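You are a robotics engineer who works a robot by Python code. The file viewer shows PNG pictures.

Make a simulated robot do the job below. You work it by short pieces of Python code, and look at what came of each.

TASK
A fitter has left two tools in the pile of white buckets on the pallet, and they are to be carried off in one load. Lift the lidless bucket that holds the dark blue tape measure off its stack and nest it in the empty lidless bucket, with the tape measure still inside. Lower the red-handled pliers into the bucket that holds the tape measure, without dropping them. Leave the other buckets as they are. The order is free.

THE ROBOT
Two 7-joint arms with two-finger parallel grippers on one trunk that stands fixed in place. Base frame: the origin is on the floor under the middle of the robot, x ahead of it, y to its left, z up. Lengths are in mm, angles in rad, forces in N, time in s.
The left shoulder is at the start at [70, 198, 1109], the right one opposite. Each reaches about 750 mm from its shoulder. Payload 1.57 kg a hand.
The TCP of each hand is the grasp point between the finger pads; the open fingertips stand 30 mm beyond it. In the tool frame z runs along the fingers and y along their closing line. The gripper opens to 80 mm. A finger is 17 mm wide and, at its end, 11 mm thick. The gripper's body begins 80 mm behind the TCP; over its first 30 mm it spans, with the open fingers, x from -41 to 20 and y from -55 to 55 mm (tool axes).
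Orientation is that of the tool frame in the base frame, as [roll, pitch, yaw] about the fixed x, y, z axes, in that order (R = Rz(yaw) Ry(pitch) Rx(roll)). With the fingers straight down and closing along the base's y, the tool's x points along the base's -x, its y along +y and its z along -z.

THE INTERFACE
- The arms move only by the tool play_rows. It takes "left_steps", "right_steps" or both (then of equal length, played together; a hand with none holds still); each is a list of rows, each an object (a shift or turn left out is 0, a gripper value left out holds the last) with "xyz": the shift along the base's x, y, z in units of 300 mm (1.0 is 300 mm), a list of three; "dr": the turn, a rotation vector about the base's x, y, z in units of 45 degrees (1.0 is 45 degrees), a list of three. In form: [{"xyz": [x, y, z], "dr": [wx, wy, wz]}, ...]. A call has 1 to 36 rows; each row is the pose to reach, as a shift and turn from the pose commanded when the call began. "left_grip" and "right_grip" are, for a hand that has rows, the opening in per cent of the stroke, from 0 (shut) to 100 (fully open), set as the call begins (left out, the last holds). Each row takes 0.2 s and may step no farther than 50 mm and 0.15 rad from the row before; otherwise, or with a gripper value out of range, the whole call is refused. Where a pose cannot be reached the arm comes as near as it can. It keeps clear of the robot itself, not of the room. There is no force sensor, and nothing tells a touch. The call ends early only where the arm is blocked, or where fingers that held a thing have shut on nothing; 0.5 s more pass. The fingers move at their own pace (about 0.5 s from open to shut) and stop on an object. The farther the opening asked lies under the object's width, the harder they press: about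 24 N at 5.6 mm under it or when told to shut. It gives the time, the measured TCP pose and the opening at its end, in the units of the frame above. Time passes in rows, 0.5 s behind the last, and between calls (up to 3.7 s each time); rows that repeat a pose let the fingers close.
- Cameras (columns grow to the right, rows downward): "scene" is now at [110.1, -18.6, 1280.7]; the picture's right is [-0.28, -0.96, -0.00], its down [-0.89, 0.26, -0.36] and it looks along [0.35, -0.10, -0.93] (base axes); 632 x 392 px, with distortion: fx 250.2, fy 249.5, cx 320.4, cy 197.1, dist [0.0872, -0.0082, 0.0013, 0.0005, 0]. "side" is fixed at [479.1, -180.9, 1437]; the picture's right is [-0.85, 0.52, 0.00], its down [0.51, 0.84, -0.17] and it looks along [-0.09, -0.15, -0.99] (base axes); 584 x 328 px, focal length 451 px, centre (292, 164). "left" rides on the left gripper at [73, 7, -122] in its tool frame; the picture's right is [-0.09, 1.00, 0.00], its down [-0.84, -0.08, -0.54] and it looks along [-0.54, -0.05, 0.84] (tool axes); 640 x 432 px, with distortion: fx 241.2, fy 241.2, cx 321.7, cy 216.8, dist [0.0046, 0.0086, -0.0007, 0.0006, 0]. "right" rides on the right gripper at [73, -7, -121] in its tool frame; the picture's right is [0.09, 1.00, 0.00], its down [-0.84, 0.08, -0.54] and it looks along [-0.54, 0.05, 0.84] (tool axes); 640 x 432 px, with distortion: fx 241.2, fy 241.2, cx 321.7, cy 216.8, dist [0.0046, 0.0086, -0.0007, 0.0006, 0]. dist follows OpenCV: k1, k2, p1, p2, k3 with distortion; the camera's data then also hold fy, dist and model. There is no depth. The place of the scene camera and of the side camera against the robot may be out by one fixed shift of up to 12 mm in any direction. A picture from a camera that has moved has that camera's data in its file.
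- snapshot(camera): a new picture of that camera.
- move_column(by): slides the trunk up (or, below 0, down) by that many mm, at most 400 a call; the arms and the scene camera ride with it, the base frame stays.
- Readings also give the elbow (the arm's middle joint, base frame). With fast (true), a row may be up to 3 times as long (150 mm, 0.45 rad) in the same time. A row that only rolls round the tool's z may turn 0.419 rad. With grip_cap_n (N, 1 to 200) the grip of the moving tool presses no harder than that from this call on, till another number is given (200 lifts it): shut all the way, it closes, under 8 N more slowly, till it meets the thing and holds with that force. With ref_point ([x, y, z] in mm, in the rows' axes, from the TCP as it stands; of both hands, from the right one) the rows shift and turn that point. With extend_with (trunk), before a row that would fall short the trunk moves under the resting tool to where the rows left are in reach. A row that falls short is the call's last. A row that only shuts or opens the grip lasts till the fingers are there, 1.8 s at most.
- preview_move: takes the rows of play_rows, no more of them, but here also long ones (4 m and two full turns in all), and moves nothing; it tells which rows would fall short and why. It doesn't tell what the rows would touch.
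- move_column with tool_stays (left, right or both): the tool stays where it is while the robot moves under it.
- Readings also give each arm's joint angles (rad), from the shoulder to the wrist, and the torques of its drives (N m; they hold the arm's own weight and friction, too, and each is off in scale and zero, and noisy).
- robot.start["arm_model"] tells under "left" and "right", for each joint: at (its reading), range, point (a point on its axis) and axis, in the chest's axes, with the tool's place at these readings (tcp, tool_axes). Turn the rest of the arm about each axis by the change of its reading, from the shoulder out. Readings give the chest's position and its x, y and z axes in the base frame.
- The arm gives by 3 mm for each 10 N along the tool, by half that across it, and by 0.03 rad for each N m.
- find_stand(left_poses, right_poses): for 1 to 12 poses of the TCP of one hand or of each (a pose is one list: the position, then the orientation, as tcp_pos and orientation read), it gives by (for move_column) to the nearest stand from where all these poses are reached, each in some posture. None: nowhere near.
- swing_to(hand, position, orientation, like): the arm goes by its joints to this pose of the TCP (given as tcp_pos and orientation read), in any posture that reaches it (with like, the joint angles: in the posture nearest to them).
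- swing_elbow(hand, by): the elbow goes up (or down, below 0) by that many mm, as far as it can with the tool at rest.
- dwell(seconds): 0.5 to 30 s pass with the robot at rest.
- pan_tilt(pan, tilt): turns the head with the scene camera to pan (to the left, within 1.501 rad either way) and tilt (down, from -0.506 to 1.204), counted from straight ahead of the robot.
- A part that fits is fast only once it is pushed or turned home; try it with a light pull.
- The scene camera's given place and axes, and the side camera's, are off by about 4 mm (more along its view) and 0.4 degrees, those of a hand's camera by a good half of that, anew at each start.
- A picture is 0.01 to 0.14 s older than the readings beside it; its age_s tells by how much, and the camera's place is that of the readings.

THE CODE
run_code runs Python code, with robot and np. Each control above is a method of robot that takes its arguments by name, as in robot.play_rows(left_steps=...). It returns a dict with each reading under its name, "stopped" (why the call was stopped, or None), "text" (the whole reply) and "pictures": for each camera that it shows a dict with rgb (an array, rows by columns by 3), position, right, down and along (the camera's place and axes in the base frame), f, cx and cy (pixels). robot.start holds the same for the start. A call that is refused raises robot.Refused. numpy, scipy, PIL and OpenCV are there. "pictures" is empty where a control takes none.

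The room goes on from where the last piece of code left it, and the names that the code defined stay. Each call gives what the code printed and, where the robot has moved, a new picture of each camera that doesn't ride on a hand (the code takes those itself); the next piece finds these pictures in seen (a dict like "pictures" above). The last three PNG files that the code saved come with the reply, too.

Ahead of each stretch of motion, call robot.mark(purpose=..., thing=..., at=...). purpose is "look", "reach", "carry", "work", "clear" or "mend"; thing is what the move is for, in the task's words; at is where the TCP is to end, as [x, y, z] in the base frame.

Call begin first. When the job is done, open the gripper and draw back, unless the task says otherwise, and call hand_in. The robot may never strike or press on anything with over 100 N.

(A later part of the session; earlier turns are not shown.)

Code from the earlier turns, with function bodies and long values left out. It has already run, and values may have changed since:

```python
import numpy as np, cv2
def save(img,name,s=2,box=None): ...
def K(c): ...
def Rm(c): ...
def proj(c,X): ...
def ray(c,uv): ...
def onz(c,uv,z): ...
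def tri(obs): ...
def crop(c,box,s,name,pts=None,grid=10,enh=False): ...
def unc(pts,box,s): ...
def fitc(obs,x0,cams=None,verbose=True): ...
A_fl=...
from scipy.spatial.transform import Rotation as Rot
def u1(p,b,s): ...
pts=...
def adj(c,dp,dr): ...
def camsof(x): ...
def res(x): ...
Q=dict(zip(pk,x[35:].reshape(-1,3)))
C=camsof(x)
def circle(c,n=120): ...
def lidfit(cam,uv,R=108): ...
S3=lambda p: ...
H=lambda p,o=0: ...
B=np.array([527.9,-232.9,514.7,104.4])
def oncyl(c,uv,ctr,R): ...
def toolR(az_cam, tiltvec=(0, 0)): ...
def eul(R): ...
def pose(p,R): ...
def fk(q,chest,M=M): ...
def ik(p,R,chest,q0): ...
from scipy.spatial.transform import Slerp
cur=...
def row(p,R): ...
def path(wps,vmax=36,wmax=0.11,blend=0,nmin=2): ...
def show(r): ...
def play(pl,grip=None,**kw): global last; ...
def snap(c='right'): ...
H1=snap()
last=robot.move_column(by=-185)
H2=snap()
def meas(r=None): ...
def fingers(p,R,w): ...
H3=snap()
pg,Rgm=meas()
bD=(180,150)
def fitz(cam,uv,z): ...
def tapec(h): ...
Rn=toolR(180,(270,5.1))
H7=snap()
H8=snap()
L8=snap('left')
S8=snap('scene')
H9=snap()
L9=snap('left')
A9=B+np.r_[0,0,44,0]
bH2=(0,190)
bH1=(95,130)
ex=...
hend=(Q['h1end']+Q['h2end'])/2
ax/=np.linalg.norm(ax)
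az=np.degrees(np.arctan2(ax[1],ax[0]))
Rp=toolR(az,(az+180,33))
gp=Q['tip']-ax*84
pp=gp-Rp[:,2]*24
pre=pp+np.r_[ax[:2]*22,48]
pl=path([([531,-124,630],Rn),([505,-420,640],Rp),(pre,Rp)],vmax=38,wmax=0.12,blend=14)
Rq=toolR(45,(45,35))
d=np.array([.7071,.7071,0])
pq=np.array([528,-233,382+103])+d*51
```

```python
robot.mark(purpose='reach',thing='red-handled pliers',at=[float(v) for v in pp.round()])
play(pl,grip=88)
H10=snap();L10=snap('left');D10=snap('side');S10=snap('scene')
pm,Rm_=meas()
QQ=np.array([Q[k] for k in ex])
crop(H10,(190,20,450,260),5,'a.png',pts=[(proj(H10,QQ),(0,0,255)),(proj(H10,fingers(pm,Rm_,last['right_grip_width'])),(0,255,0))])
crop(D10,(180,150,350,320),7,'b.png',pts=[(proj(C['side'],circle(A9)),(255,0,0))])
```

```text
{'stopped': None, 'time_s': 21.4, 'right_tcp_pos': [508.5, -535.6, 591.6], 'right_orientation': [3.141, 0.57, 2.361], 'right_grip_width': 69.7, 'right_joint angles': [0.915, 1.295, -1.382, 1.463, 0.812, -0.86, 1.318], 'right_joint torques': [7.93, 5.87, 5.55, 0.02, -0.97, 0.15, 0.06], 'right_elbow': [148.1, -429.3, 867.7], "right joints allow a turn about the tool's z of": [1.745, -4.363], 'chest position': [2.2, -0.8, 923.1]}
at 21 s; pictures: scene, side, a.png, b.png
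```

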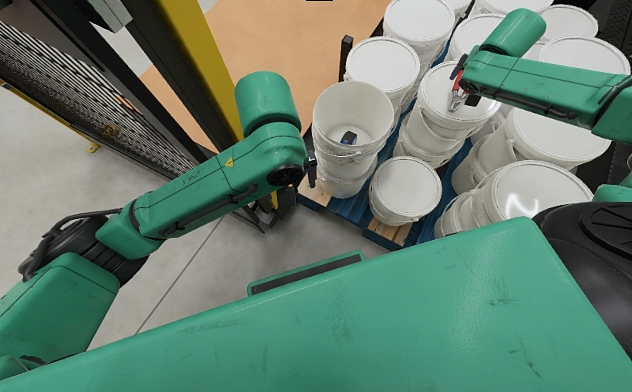

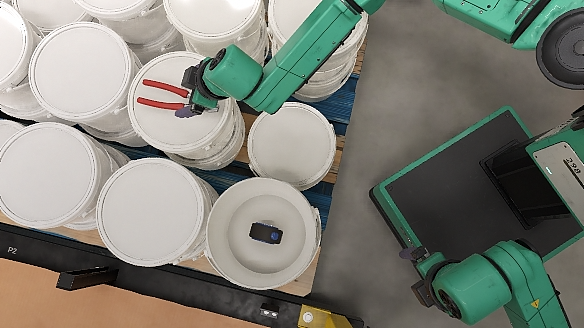

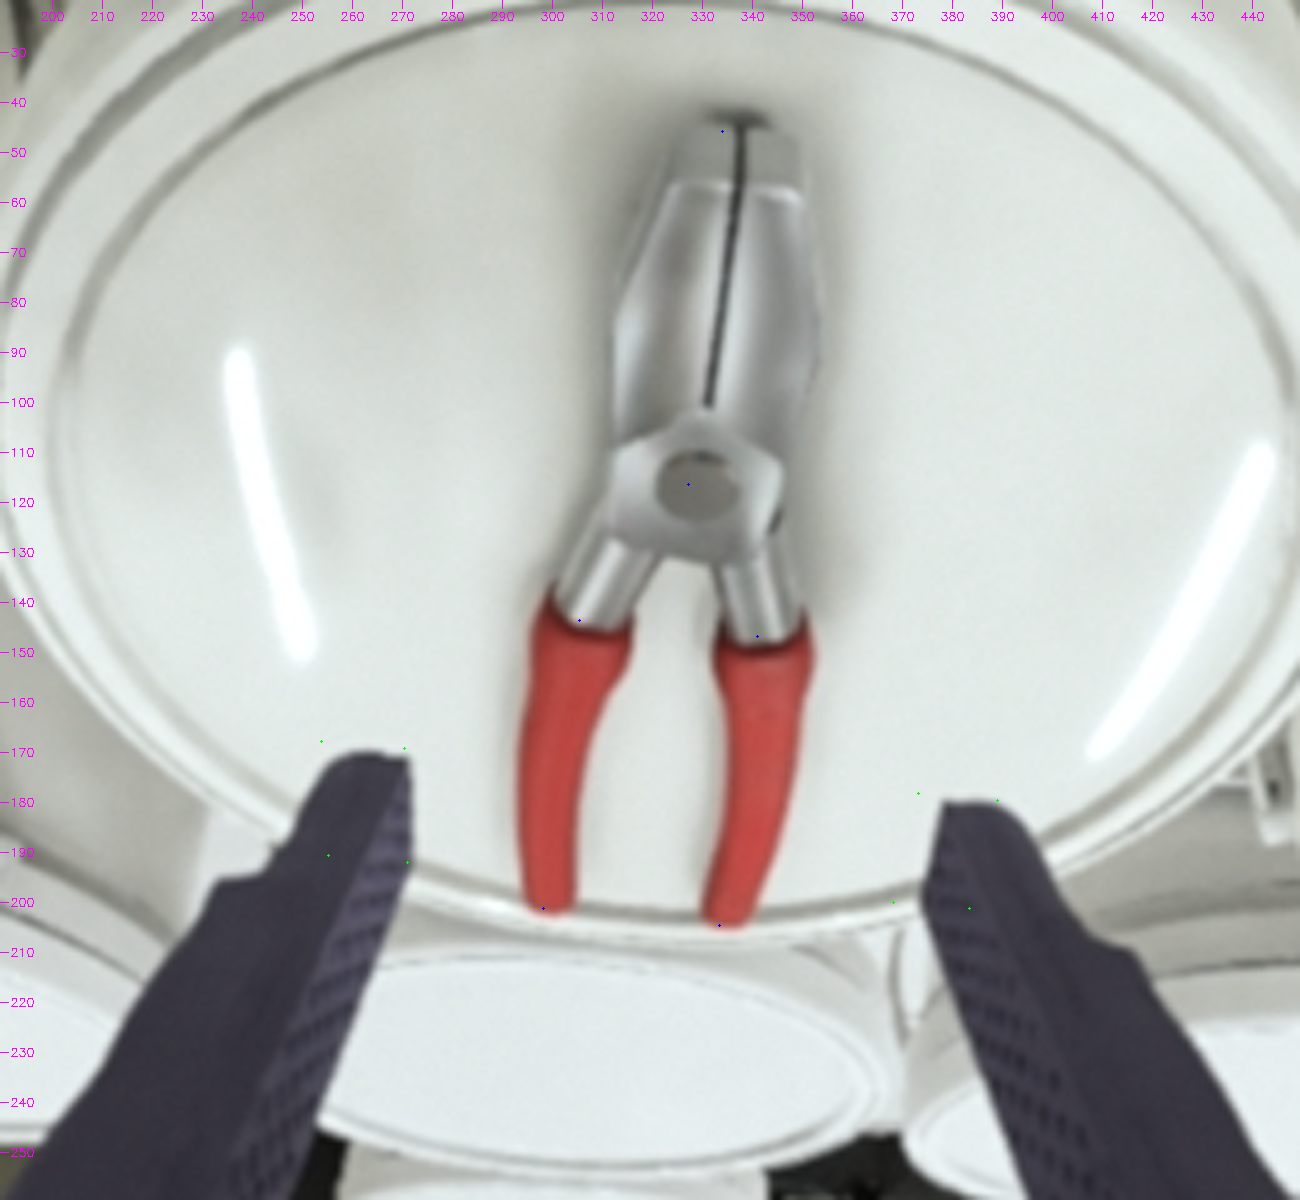

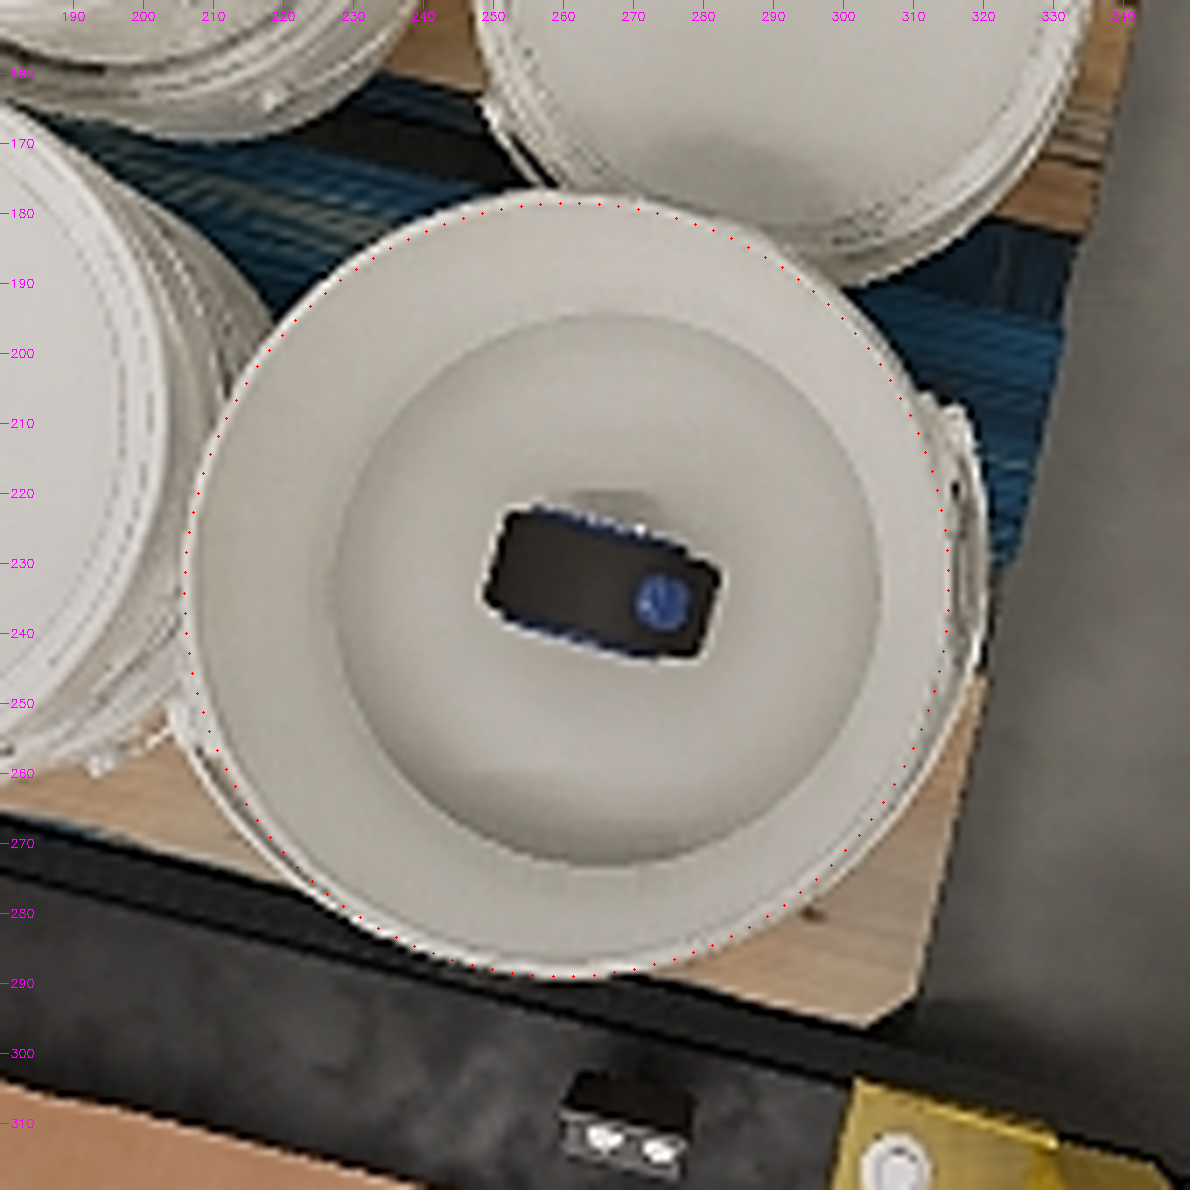

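```python
bH=(190,20)
ex10={'piv':(698,488),'tip':(740,122),'h1st':(587,615),'h2st':(763,632),'h1end':(549,905),'h2end':(727,918)}
def fixcam(h,d=(1.2,-1.5,0),Rt=None):
    # shift along picture axes as found from the fingertips
    h=dict(h);h['position']=h['position']-1.5*h['right']-1.0*h['down'];return h
for k,uv in ex10.items():
    o=[(fixcam(h),u) for h,u in ex[k]]+[(fixcam(H10),u1(uv,bH,5))]
    X,e=tri(o);X2,e2=tri(o+[(C[c],u) for c,u in pts[k].items()])
    print(k,X.round(1),X2.round(1),[a.tolist() for a in e2])
# foot of the lid's recess wall (far side, where it is seen)
lid={'H10':unc([(82,380),(85,520),(150,680),(260,795),(440,878),(640,912),(800,905),(900,880),(1050,810),(1170,715),(1255,590),(1272,450)],bH,5),
'H1':unc([(148,400),(190,580),(280,715),(410,825),(560,905),(720,940),(880,920),(990,830),(1022,720)],bH1,8),
'H2':unc([(20,612),(230,725),(450,815),(620,853),(780,852),(900,805)],bH2,6)}
cams={'H10':fixcam(H10),'H1':fixcam(H1),'H2':fixcam(H2)}
lc=fitc(lid,[540,-560,515,97],cams)
for k in lid: print(k,fitz(cams[k],lid[k],lc[2]))
print('handle widths',onz(fixcam(H10),unc([(531,640),(815,655),(522,730),(803,740),(517,800),(790,810)],bH,5),523).round(1))
fl10=unc([(610,313),(470,350),(370,450),(335,590),(370,725),(470,830),(600,866),(745,828),(845,725),(881,590),(845,455),(750,352)],bD,7)
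print('floor',fitz(C['side'],fl10,382))
print('tape',onz(C['side'],unc([(505,512),(722,567),(702,657),(482,603),(600,518),(575,647)],bD,7),412).round(0))
# floor depth from hand pictures of the first stand
fl={'H3':unc([(470,57),(390,90),(345,180),(362,275),(420,348),(500,383),(620,340)],(0,0),2),
'H2':unc([(340,175),(180,230),(75,380),(62,480),(110,660),(220,800),(380,880),(600,825),(680,720)],(180,0),5),
'side':A_fl['side'],'right':A_fl['right'],'left':A_fl['left']}
cams={'H3':fixcam(H3),'H2':fixcam(H2),**C}
fitc(fl,[364,-391,338,90],cams)
for k in fl: print(k,fitz(cams[k],fl[k],338))
print('btn',tri([(fixcam(H3),tapec(H3)[0]),(fixcam(H2),u1((373,565),(180,0),5))]+[(C[c],u) for c,u in pts['btn'].items()]))
crop(S10,(300,70,410,200),9,'a.png',pts=[(proj(adj(S10,np.array([3.4,-4.6,.9]),np.array([.2,-4.5,-.2])*1e-3),circle(c_)),(255,0,0)) for c_ in (A9,[528,-233.5,382,90])])
```

```text
piv [ 501.9 -529.2  529. ] [ 501.  -528.9  529.6] [[-1.9, -0.8], [0.8, 0.0], [-0.7, 0.6], [0.1, 0.3], [-0.1, -0.3], [0.1, -0.1]]
tip [ 473.6 -502.8  519.1] [ 472.4 -501.3  522.3] [[-3.8, 1.4], [1.8, 0.2], [-1.6, 2.9], [-0.1, 0.1], [0.5, 0.7], [1.6, 0.2]]
h1st [ 513.6 -561.1  525.5] [ 513.5 -561.2  526. ] [[-1.2, -0.2], [0.6, 0.1], [-0.6, 1.8], [-0.3, 0.3], [-0.2, 0.2], [-0.2, -0.4]]
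h2st [ 534.2 -541.8  524.3] [ 533.3 -541.5  525.8] [[-2.2, -0.1], [0.3, 0.2], [-0.2, 1.6], [-0.3, 0.3], [-0.4, 0.1], [0.1, -0.8]]
h1end [ 579.4 -635.6  524.5] [ 578.4 -634.8  525.3] [[-1.2, -0.8], [0.8, 0.1], [-0.5, 1.0], [-0.1, -0.0], [-0.1, 0.1], [0.3, 0.1]]
h2end [ 607.8 -606.   524.9] [ 607.9 -606.5  525.3] [[-1.1, -0.5], [0.7, 0.2], [-0.9, 1.6], [-0.3, 0.2], [-0.2, 0.4], [0.3, -0.2]]
[ 536.2 -566.1  514.4   96. ] rms 1.58
H10 (array([ 536. , -567.1,   95.4]), np.float64(1.93))
H1 (array([ 535.4, -565.9,   96.5]), np.float64(0.29))
H2 (array([ 534.2, -564.8,   98.2]), np.float64(1.09))
handle widths [[ 513.4 -573.4  523. ]
 [ 544.1 -538.6  523. ]
 [ 529.4 -592.2  523. ]
 [ 562.  -553.1  523. ]
 [ 544.9 -609.8  523. ]
 [ 579.6 -568.   523. ]]
floor (array([ 526. , -234.4,   89.8]), np.float64(0.4))
tape [[ 541. -270.  412.]
 [ 491. -219.  412.]
 [ 511. -198.  412.]
 [ 562. -249.  412.]
 [ 516. -252.  412.]
 [ 544. -222.  412.]]
[ 363.4 -392.1  337.8   90.1] rms 1.36
H3 (array([ 363.4, -391.9,   90. ]), np.float64(0.79))
H2 (array([ 363.1, -392.9,   89.5]), np.float64(0.48))
side (array([ 362.6, -392.3,   90.2]), np.float64(0.7))
right (array([ 365.7, -393.2,   89.6]), np.float64(1.63))
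left (array([ 365.4, -390.1,   90.2]), np.float64(0.68))
btn (array([ 347.76407887, -375.95308013,  401.24200029]), [array([0.4, 1.4]), array([-0.3,  1.1]), array([ 0.2, -0. ]), array([-0.3, -0.4]), array([-0. , -0.6])])
at 21 s; pictures: a.png
```

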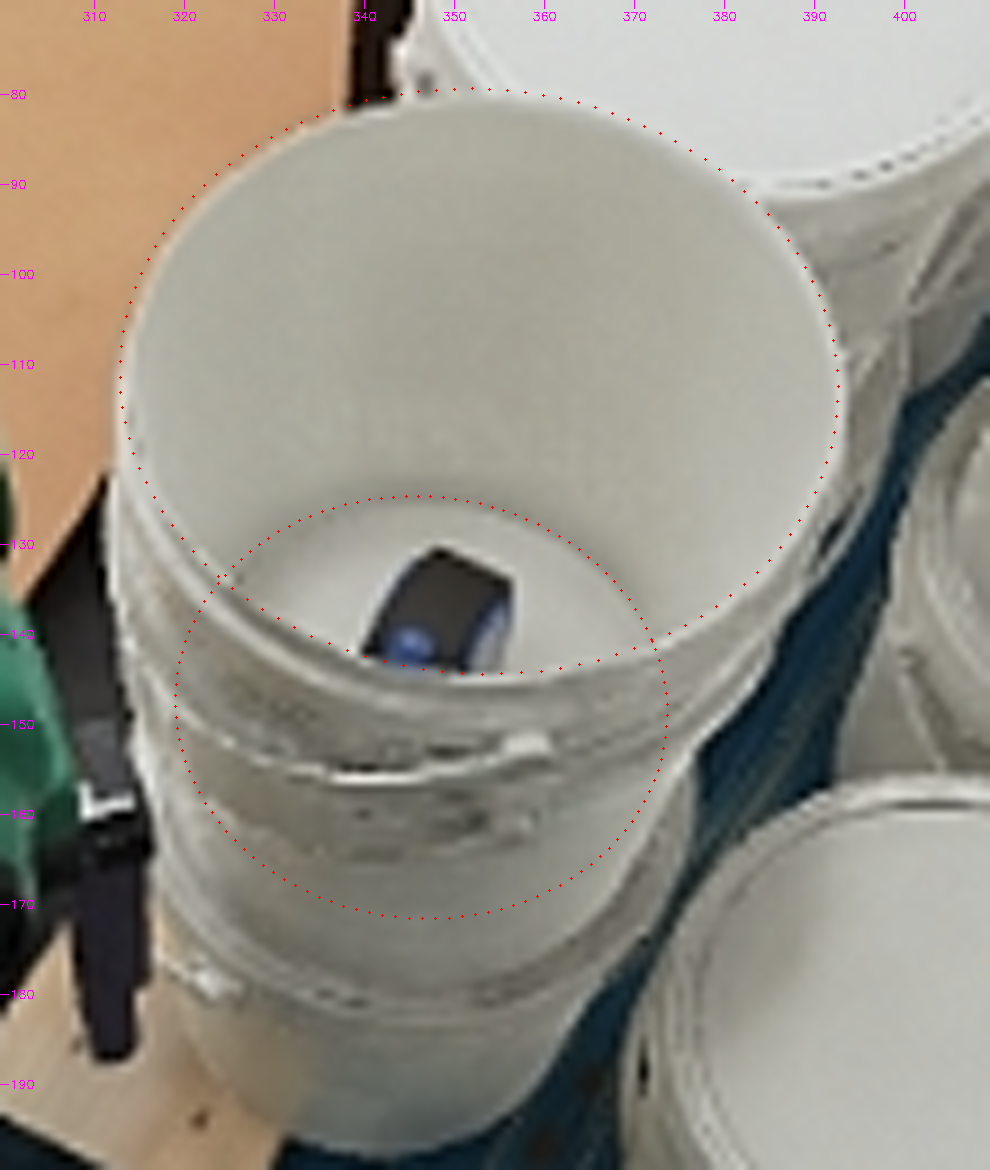

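```python
pp=np.array([522.6,-551.3,545.8])
play(path([(pp,Rp)],vmax=20))
H11=snap()
play([(cur['p'],cur['R'])],grip=0)
H12=snap();L12=snap('left');pG,RG=meas()
QQ=np.array([[578.4,-634.8,522],[607.9,-606.5,522],[513.5,-561.2,522],[533.3,-541.5,522],[501,-528.9,529.6],[472.4,-501.3,522]])
QT=(QQ-pG)@RG
save(np.hstack([crop(h,(230,20,420,260),4,None,pts=[(proj(fixcam(h),QQ),(0,0,255))]) for h in (H11,H12)]),'a.png',1)
print(QT.round(1))
```

```text
{'stopped': None, 'time_s': 22.8, 'right_tcp_pos': [522.6, -552.5, 545.2], 'right_orientation': [-3.141, 0.572, 2.361], 'right_grip_width': 69.7, 'right_joint angles': [0.874, 1.121, -1.398, 1.173, 0.824, -0.731, 1.255], 'right_joint torques': [8.62, 6.79, 4.61, -0.51, -0.79, 0.08, 0.0], 'right_elbow': [175.0, -410.3, 841.6], "right joints allow a turn about the tool's z of": [1.92, -4.538], 'chest position': [2.2, -0.6, 923.1]}
{'stopped': None, 'time_s': 23.7, 'right_tcp_pos': [522.8, -552.2, 545.4], 'right_orientation': [3.139, 0.576, 2.358], 'right_grip_width': 48.2, 'right_joint angles': [0.871, 1.122, -1.396, 1.176, 0.815, -0.73, 1.265], 'right_joint torques': [8.43, 5.98, 4.29, 0.17, -0.55, 0.22, 0.0], 'right_elbow': [173.6, -413.5, 842.2], "right joints allow a turn about the tool's z of": [1.92, -4.538], 'chest position': [2.1, -0.6, 923.1]}
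[[-69.2 -19.5  72.8]
 [-70.   21.4  73.4]
 [ 12.9 -13.   19.5]
 [ 12.8  14.9  19.6]
 [ 35.3   1.1  -4.1]
 [ 72.8   0.5 -19.4]]
at 24 s; pictures: scene, side, a.png
```

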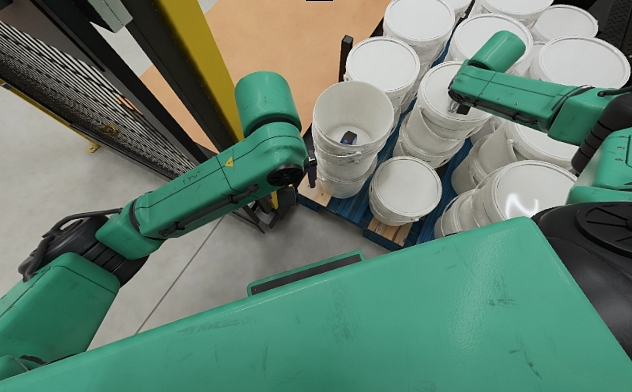

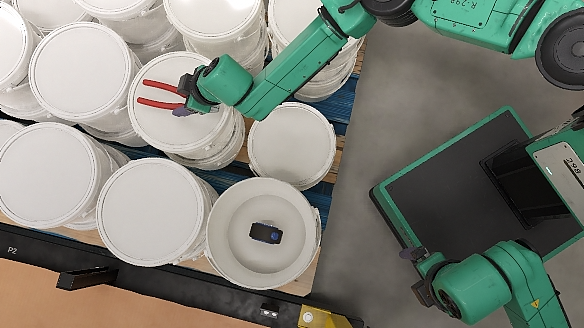

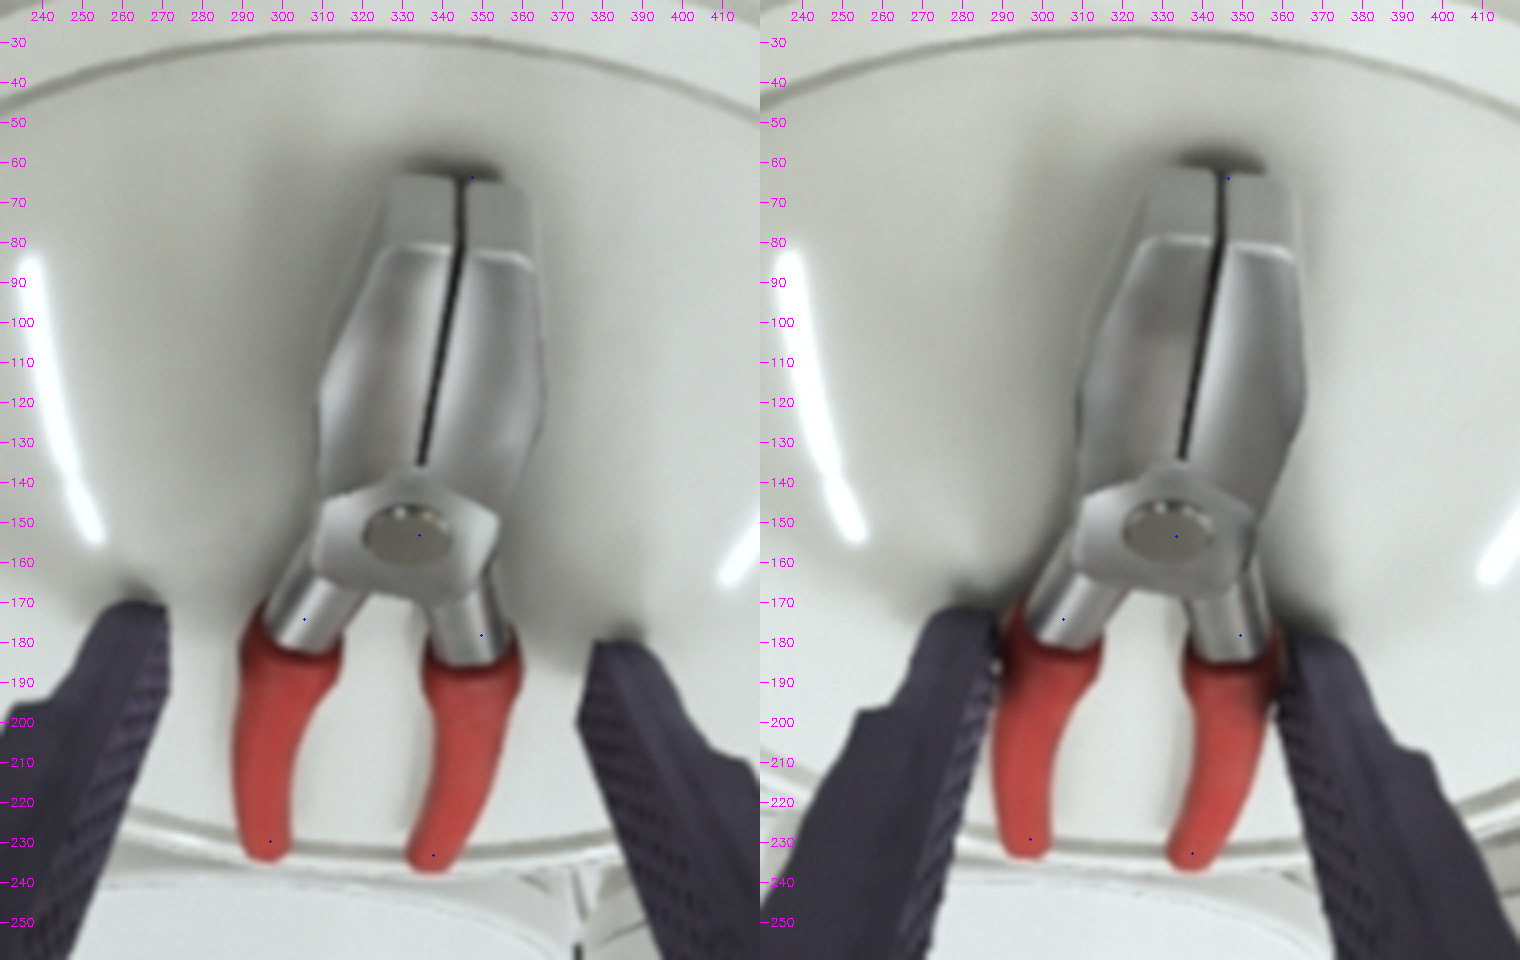

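```python
robot.mark(purpose='carry',thing='red-handled pliers',at=[564,-197,490])
play(path([(pp+[0,0,45],Rp)],vmax=16))
H13=snap();pm,Rm_=meas()
save(np.hstack([crop(H12,(230,20,420,260),4,None,pts=[(proj(fixcam(H12),QQ),(0,0,255))]),crop(H13,(230,20,420,260),4,None,pts=[(proj(fixcam(H13),pm+QT@Rm_.T),(0,0,255))])]),'a.png',1)
```

```text
{'stopped': None, 'time_s': 25.2, 'right_tcp_pos': [522.5, -553.0, 589.8], 'right_orientation': [3.138, 0.574, 2.36], 'right_grip_width': 48.2, 'right_joint angles': [0.922, 1.22, -1.347, 1.318, 0.855, -0.838, 1.22], 'right_joint torques': [10.38, 6.1, 5.98, -0.35, -1.25, 0.21, 0.02], 'right_elbow': [161.3, -422.9, 857.2], "right joints allow a turn about the tool's z of": [1.92, -4.363], 'chest position': [2.5, -1.0, 923.1]}
at 25 s; pictures: scene, side, a.png
```

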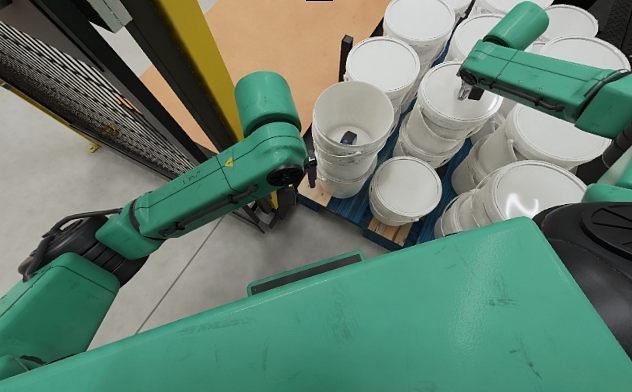

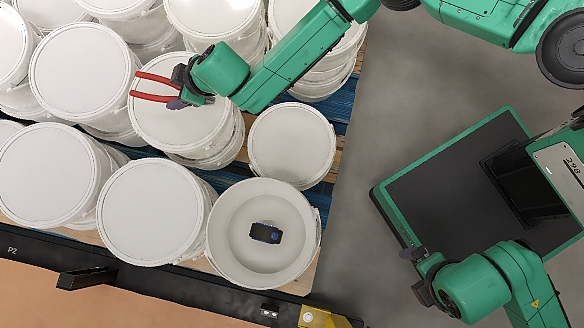

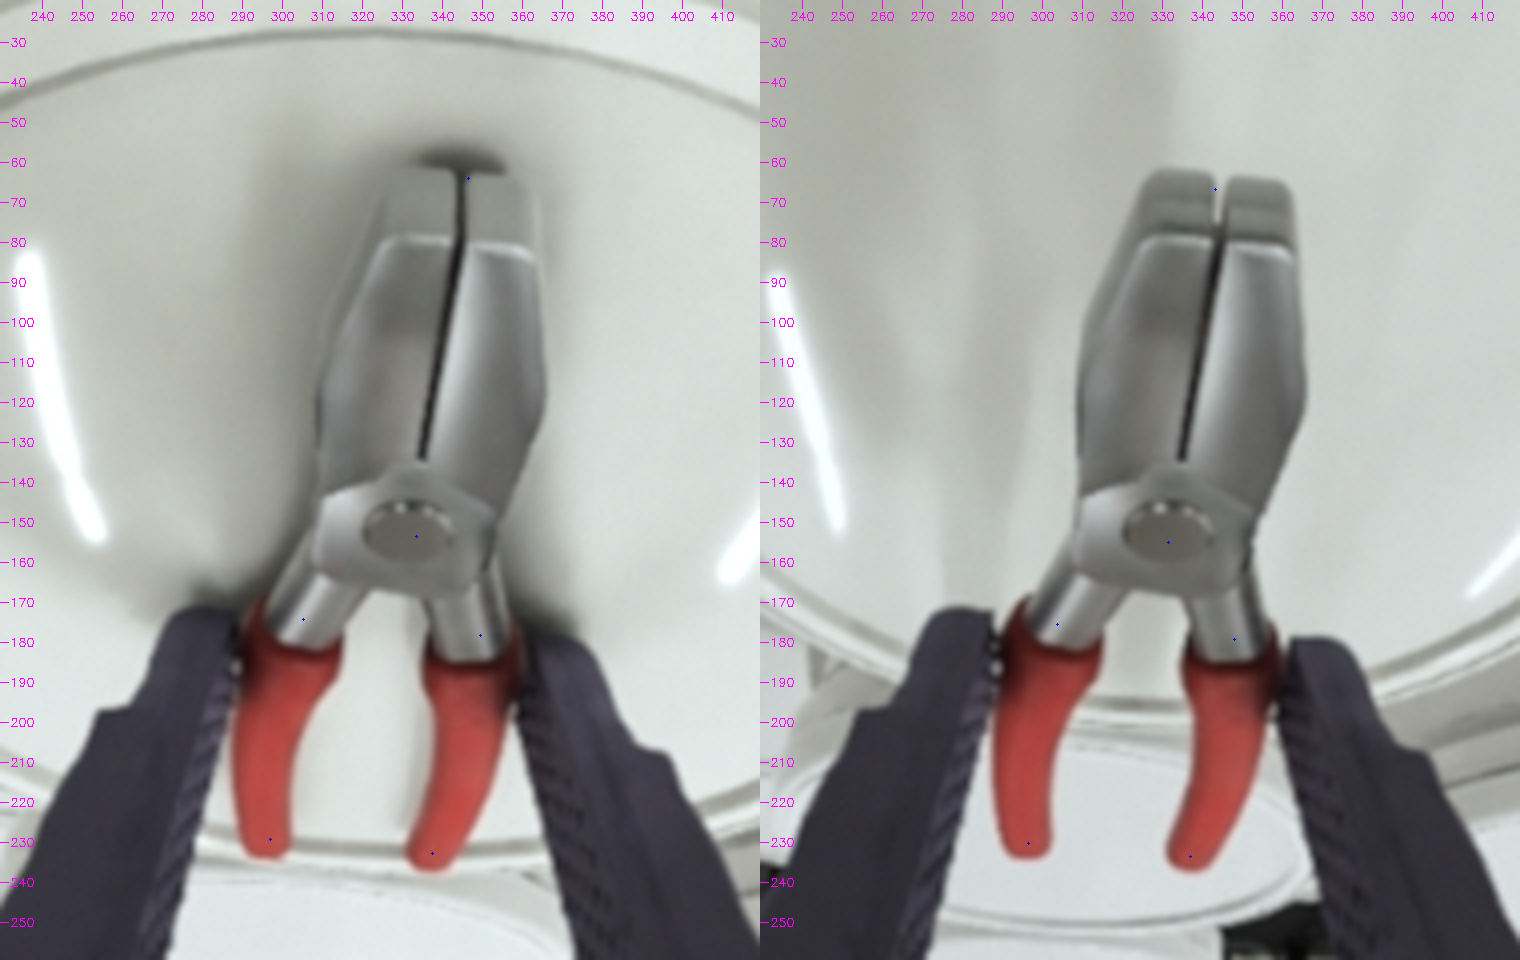

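```python
cB=np.array([526.4,-234.1,382.0]);d=np.array([.7071,.7071,0]);eT=QT[:2].mean(0)
def place(rad,h,alpha):
    R=toolR(45,(45,alpha-33));return cB+d*rad+[0,0,h]-R@eT,R
w_top=place(36,200,70);w_mid=place(36,30,70);w_end=place(32,2.5,68)
print(w_top[0],w_mid[0],w_end[0])
Rh=Slerp([0,1],Rot.from_matrix([Rp,w_top[1]]))(0.25).as_matrix()
pl=path([([524,-485,668],Rh),w_top,place(36,120,70)],vmax=34,wmax=0.115,blend=16)
print(len(pl))
for p,R in pl:
    X=p+QT@R.T;i=np.argmin(X[:,2]);print(p.round(0),'low',X[i].round(0),'r',np.hypot(*(X[i,:2]-cB[:2])).round(0))
print(robot.preview_move(right_steps=[row(*w) for w in pl]+[row(*w_mid),row(*w_end)])['text'])
body=np.array([[x,y,z] for x in(-41,20) for y in(-55,55) for z in(-80,-110)]+[[-50,0,-140],[0,0,-210],[73,-7,-121],[8.5,43,30]])
X=w_end[0]+np.vstack([body,QT])@w_end[1].T
print(np.c_[np.hypot(*(X[:,:2]-cB[:2]).T),X[:,2]].round(0).tolist())
```

```text
[ 559.34908739 -199.76949058  682.23556569] [ 559.34908739 -199.76949058  512.23556569] [ 558.98928209 -200.12929588  484.27057098]
21
[ 523. -546.  597.] low [ 576. -629.  571.] r 398.0
[ 523. -535.  609.] low [ 572. -620.  579.] r 388.0
[ 523. -519.  628.] low [ 565. -605.  591.] r 373.0
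[ 524. -503.  646.] low [ 559. -589.  603.] r 356.0
[ 524. -487.  663.] low [ 552. -571.  612.] r 338.0
[ 526. -466.  669.] low [ 548. -548.  611.] r 314.0
[ 529. -443.  670.] low [ 544. -521.  606.] r 288.0
[ 532. -420.  671.] low [ 541. -494.  601.] r 260.0
[ 535. -397.  672.] low [ 537. -466.  597.] r 232.0
[ 538. -374.  674.] low [ 535. -437.  592.] r 203.0
[ 541. -352.  675.] low [ 533. -407.  589.] r 173.0
[ 543. -329.  676.] low [ 532. -376.  586.] r 142.0
[ 546. -306.  677.] low [ 531. -345.  583.] r 110.0
[ 549. -283.  678.] low [ 531. -313.  582.] r 79.0
[ 552. -260.  679.] low [ 532. -280.  581.] r 47.0
[ 555. -237.  680.] low [ 533. -248.  581.] r 15.0
[ 557. -215.  681.] low [ 536. -216.  581.] r 20.0
[ 559. -201.  668.] low [ 566. -225.  567.] r 41.0
[ 559. -200.  636.] low [ 566. -223.  535.] r 41.0
[ 559. -200.  614.] low [ 566. -223.  513.] r 41.0
[ 559. -200.  602.] low [ 566. -223.  502.] r 41.0
every row is in reach
[[65.0, 526.0], [75.0, 551.0], [63.0, 526.0], [73.0, 551.0], [59.0, 561.0], [56.0, 586.0], [57.0, 561.0], [54.0, 586.0], [74.0, 570.0], [73.0, 656.0], [38.0, 625.0], [83.0, 465.0], [38.0, 385.0], [38.0, 384.0], [70.0, 476.0], [70.0, 476.0], [74.0, 508.0], [96.0, 542.0]]
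at 25 s; pictures: scene, side
```

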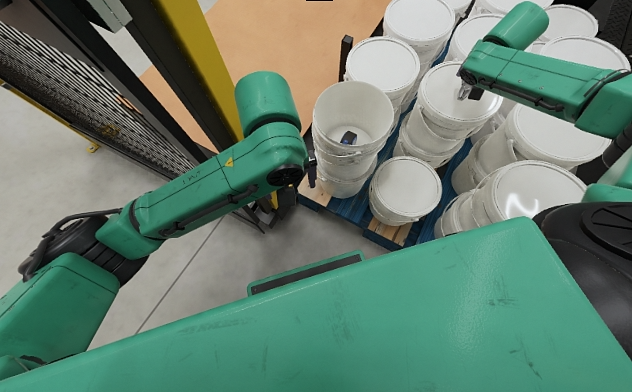

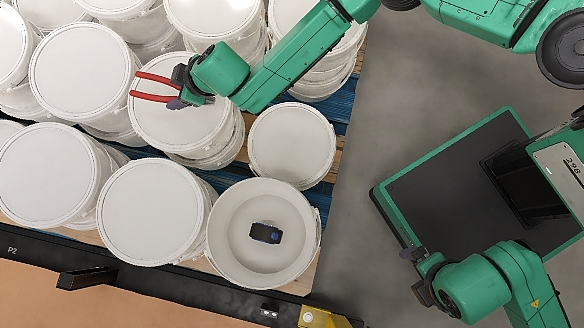

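```python
robot.mark(purpose='carry',thing='red-handled pliers',at=[float(v) for v in w_end[0].round()])
pl=path([([524,-485,668],Rh),w_top,place(36,90,70)],vmax=34,wmax=0.115,blend=16)
play(pl)
H14=snap();S14=snap('scene');L14=snap('left');D14=snap('side');pm,Rm_=meas()
fixS=lambda s:adj(s,np.array([3.4,-4.6,.9]),np.array([.2,-4.5,-.2])*1e-3)
A9=np.array([527,-233.7,558.7,104.4]);F9=np.array([526,-234.4,382,90])
TP=np.array([[541,-270,412],[491,-219,412],[511,-198,412],[562,-249,412],[544,-222,412]])
Xend=w_end[0]+QT@w_end[1].T
h=fixcam(H14)
crop(H14,(100,0,540,320),3,'a.png',grid=20,pts=[(proj(h,circle(A9)),(255,0,0)),(proj(h,circle(F9)),(255,0,0)),(proj(h,pm+QT@Rm_.T),(0,0,255)),(proj(h,TP),(255,255,0)),(proj(h,Xend),(0,255,0))])
s=fixS(S14)
crop(S14,(270,20,470,210),6,'b.png',pts=[(proj(s,circle(A9)),(255,0,0)),(proj(s,pm+QT@Rm_.T),(0,0,255))])
crop(L14,(0,130,340,432),3,'c.png',grid=20)
```

```text
{'stopped': None, 'time_s': 29.9, 'right_tcp_pos': [559.8, -199.7, 570.2], 'right_orientation': [-3.141, -0.645, 0.79], 'right_grip_width': 48.2, 'right_joint angles': [0.845, 0.956, -1.206, 1.63, 1.281, -0.717, 2.927], 'right_joint torques': [11.38, 3.65, 6.51, 2.48, -0.81, 0.69, 0.05], 'right_elbow': [198.8, -387.8, 819.6], "right joints allow a turn about the tool's z of": [0.0, -5.934], 'chest position': [2.7, -0.3, 922.7]}
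at 30 s; pictures: scene, side, a.png, b.png, c.png
```

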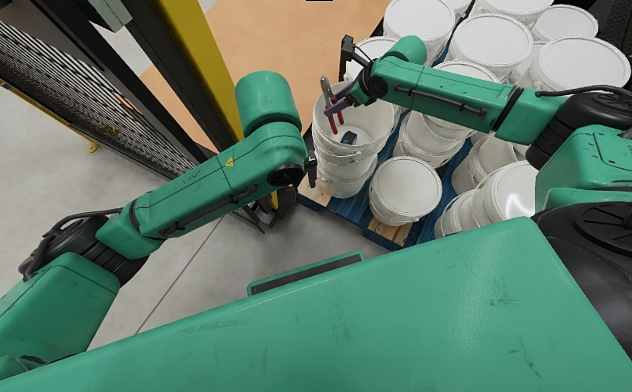

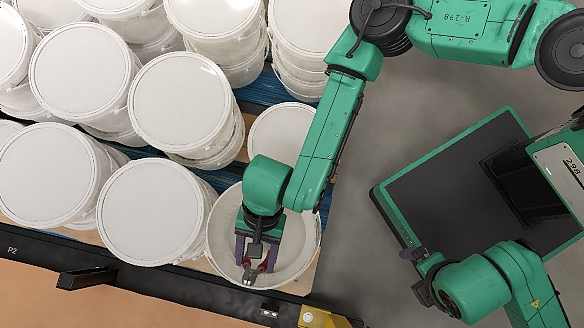

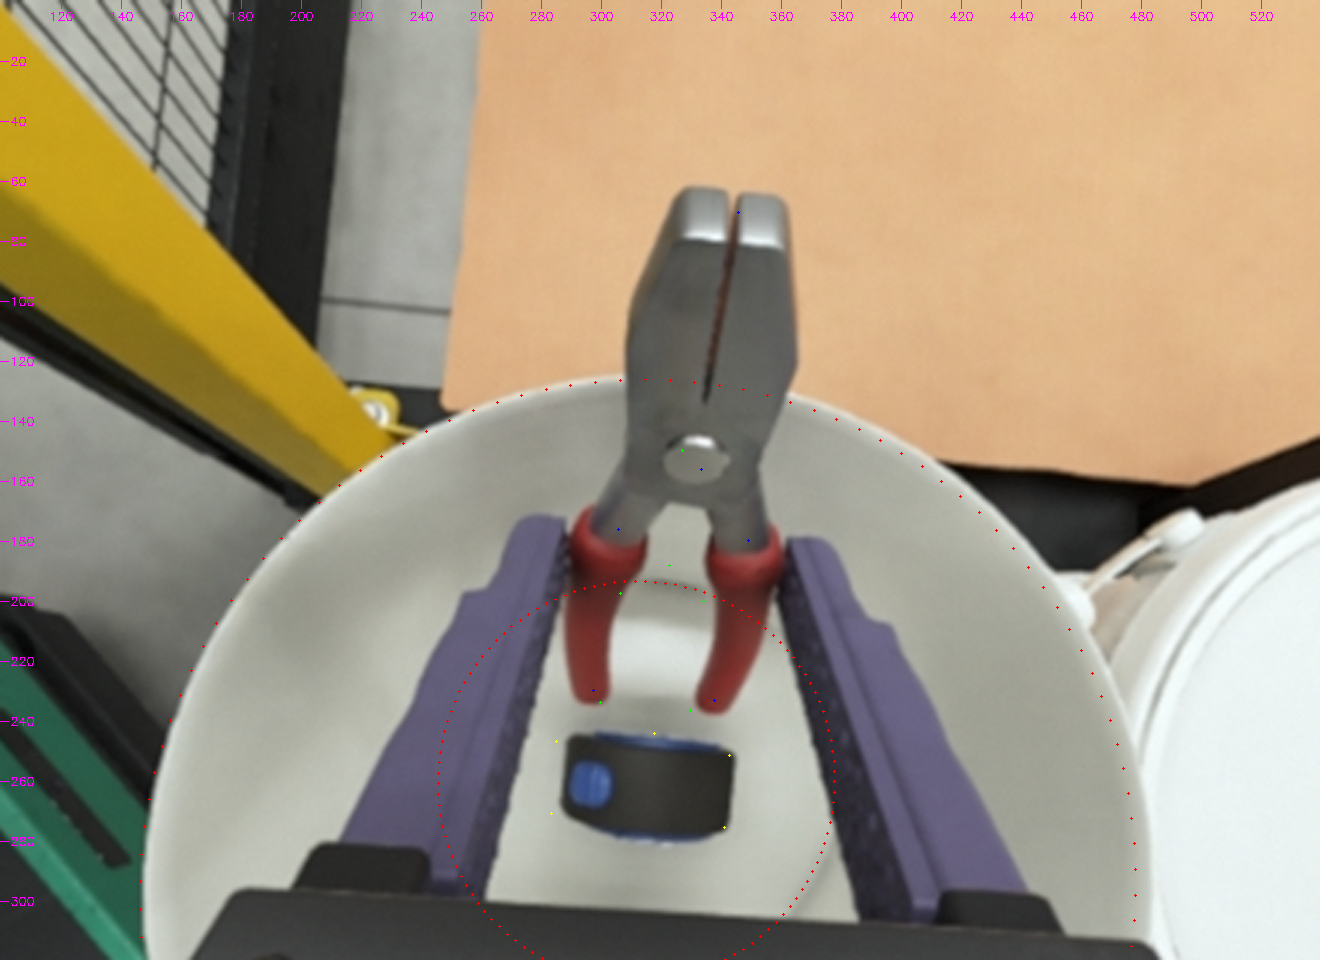

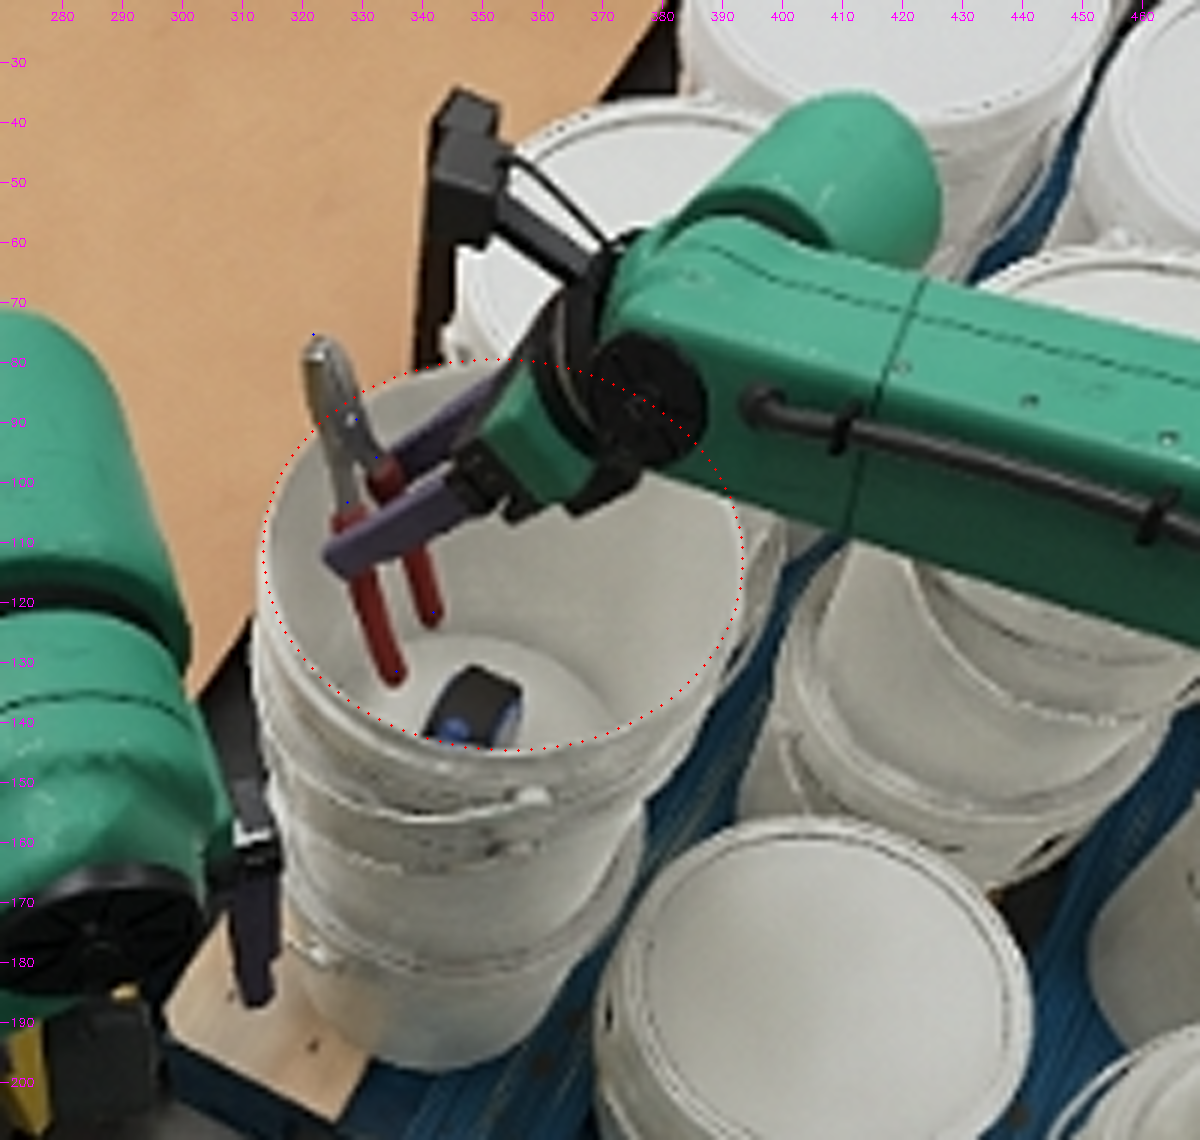

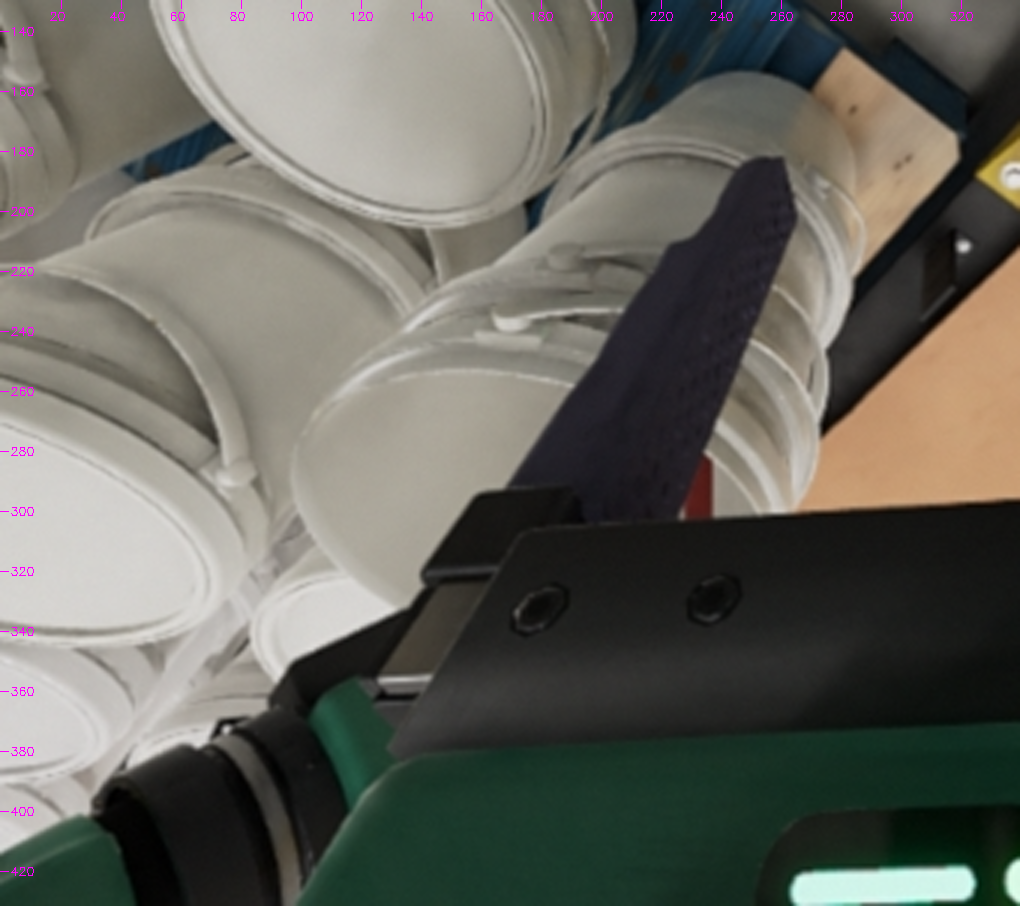

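```python
w_end=place(31.5,4.0,67.7)
pl=path([place(35,30,69.5),w_end],vmax=16,blend=6)
t=robot.preview_move(right_steps=[row(*w) for w in pl])['text'];print(t)
if 'every row' in t:
    play(pl)
    H15=snap();S15=snap('scene');D15=snap('side');pm,Rm_=meas()
    h=fixcam(H15);X=pm+QT@Rm_.T
    print(np.c_[(X-cB)@d,X[:,2]].round(1).tolist())
    crop(H15,(200,20,440,310),5,'a.png',grid=20,pts=[(proj(h,circle(A9)),(255,0,0)),(proj(h,circle(F9)),(255,0,0)),(proj(h,circle([527,-233.7,541,101.6])),(0,255,0))])
    crop(S15,(290,50,430,190),8,'b.png')
    crop(D15,(200,190,330,310),9,'c.png')
```

```text
every row is in reach
{'stopped': None, 'time_s': 32.0, 'right_tcp_pos': [559.7, -200.3, 485.1], 'right_orientation': [3.139, -0.603, 0.788], 'right_grip_width': 48.2, 'right_joint angles': [0.764, 0.77, -1.239, 1.333, 1.286, -0.616, 2.777], 'right_joint torques': [11.63, 2.75, 5.53, 2.32, -0.62, 0.78, -0.05], 'right_elbow': [207.5, -352.6, 786.0], "right joints allow a turn about the tool's z of": [0.175, -5.76], 'chest position': [2.0, -0.9, 922.7]}
[[31.7, 385.9], [31.5, 385.0], [69.1, 476.4], [69.2, 476.3], [74.2, 508.5], [96.4, 542.4]]
at 32 s; pictures: scene, side, a.png, b.png, c.png
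```

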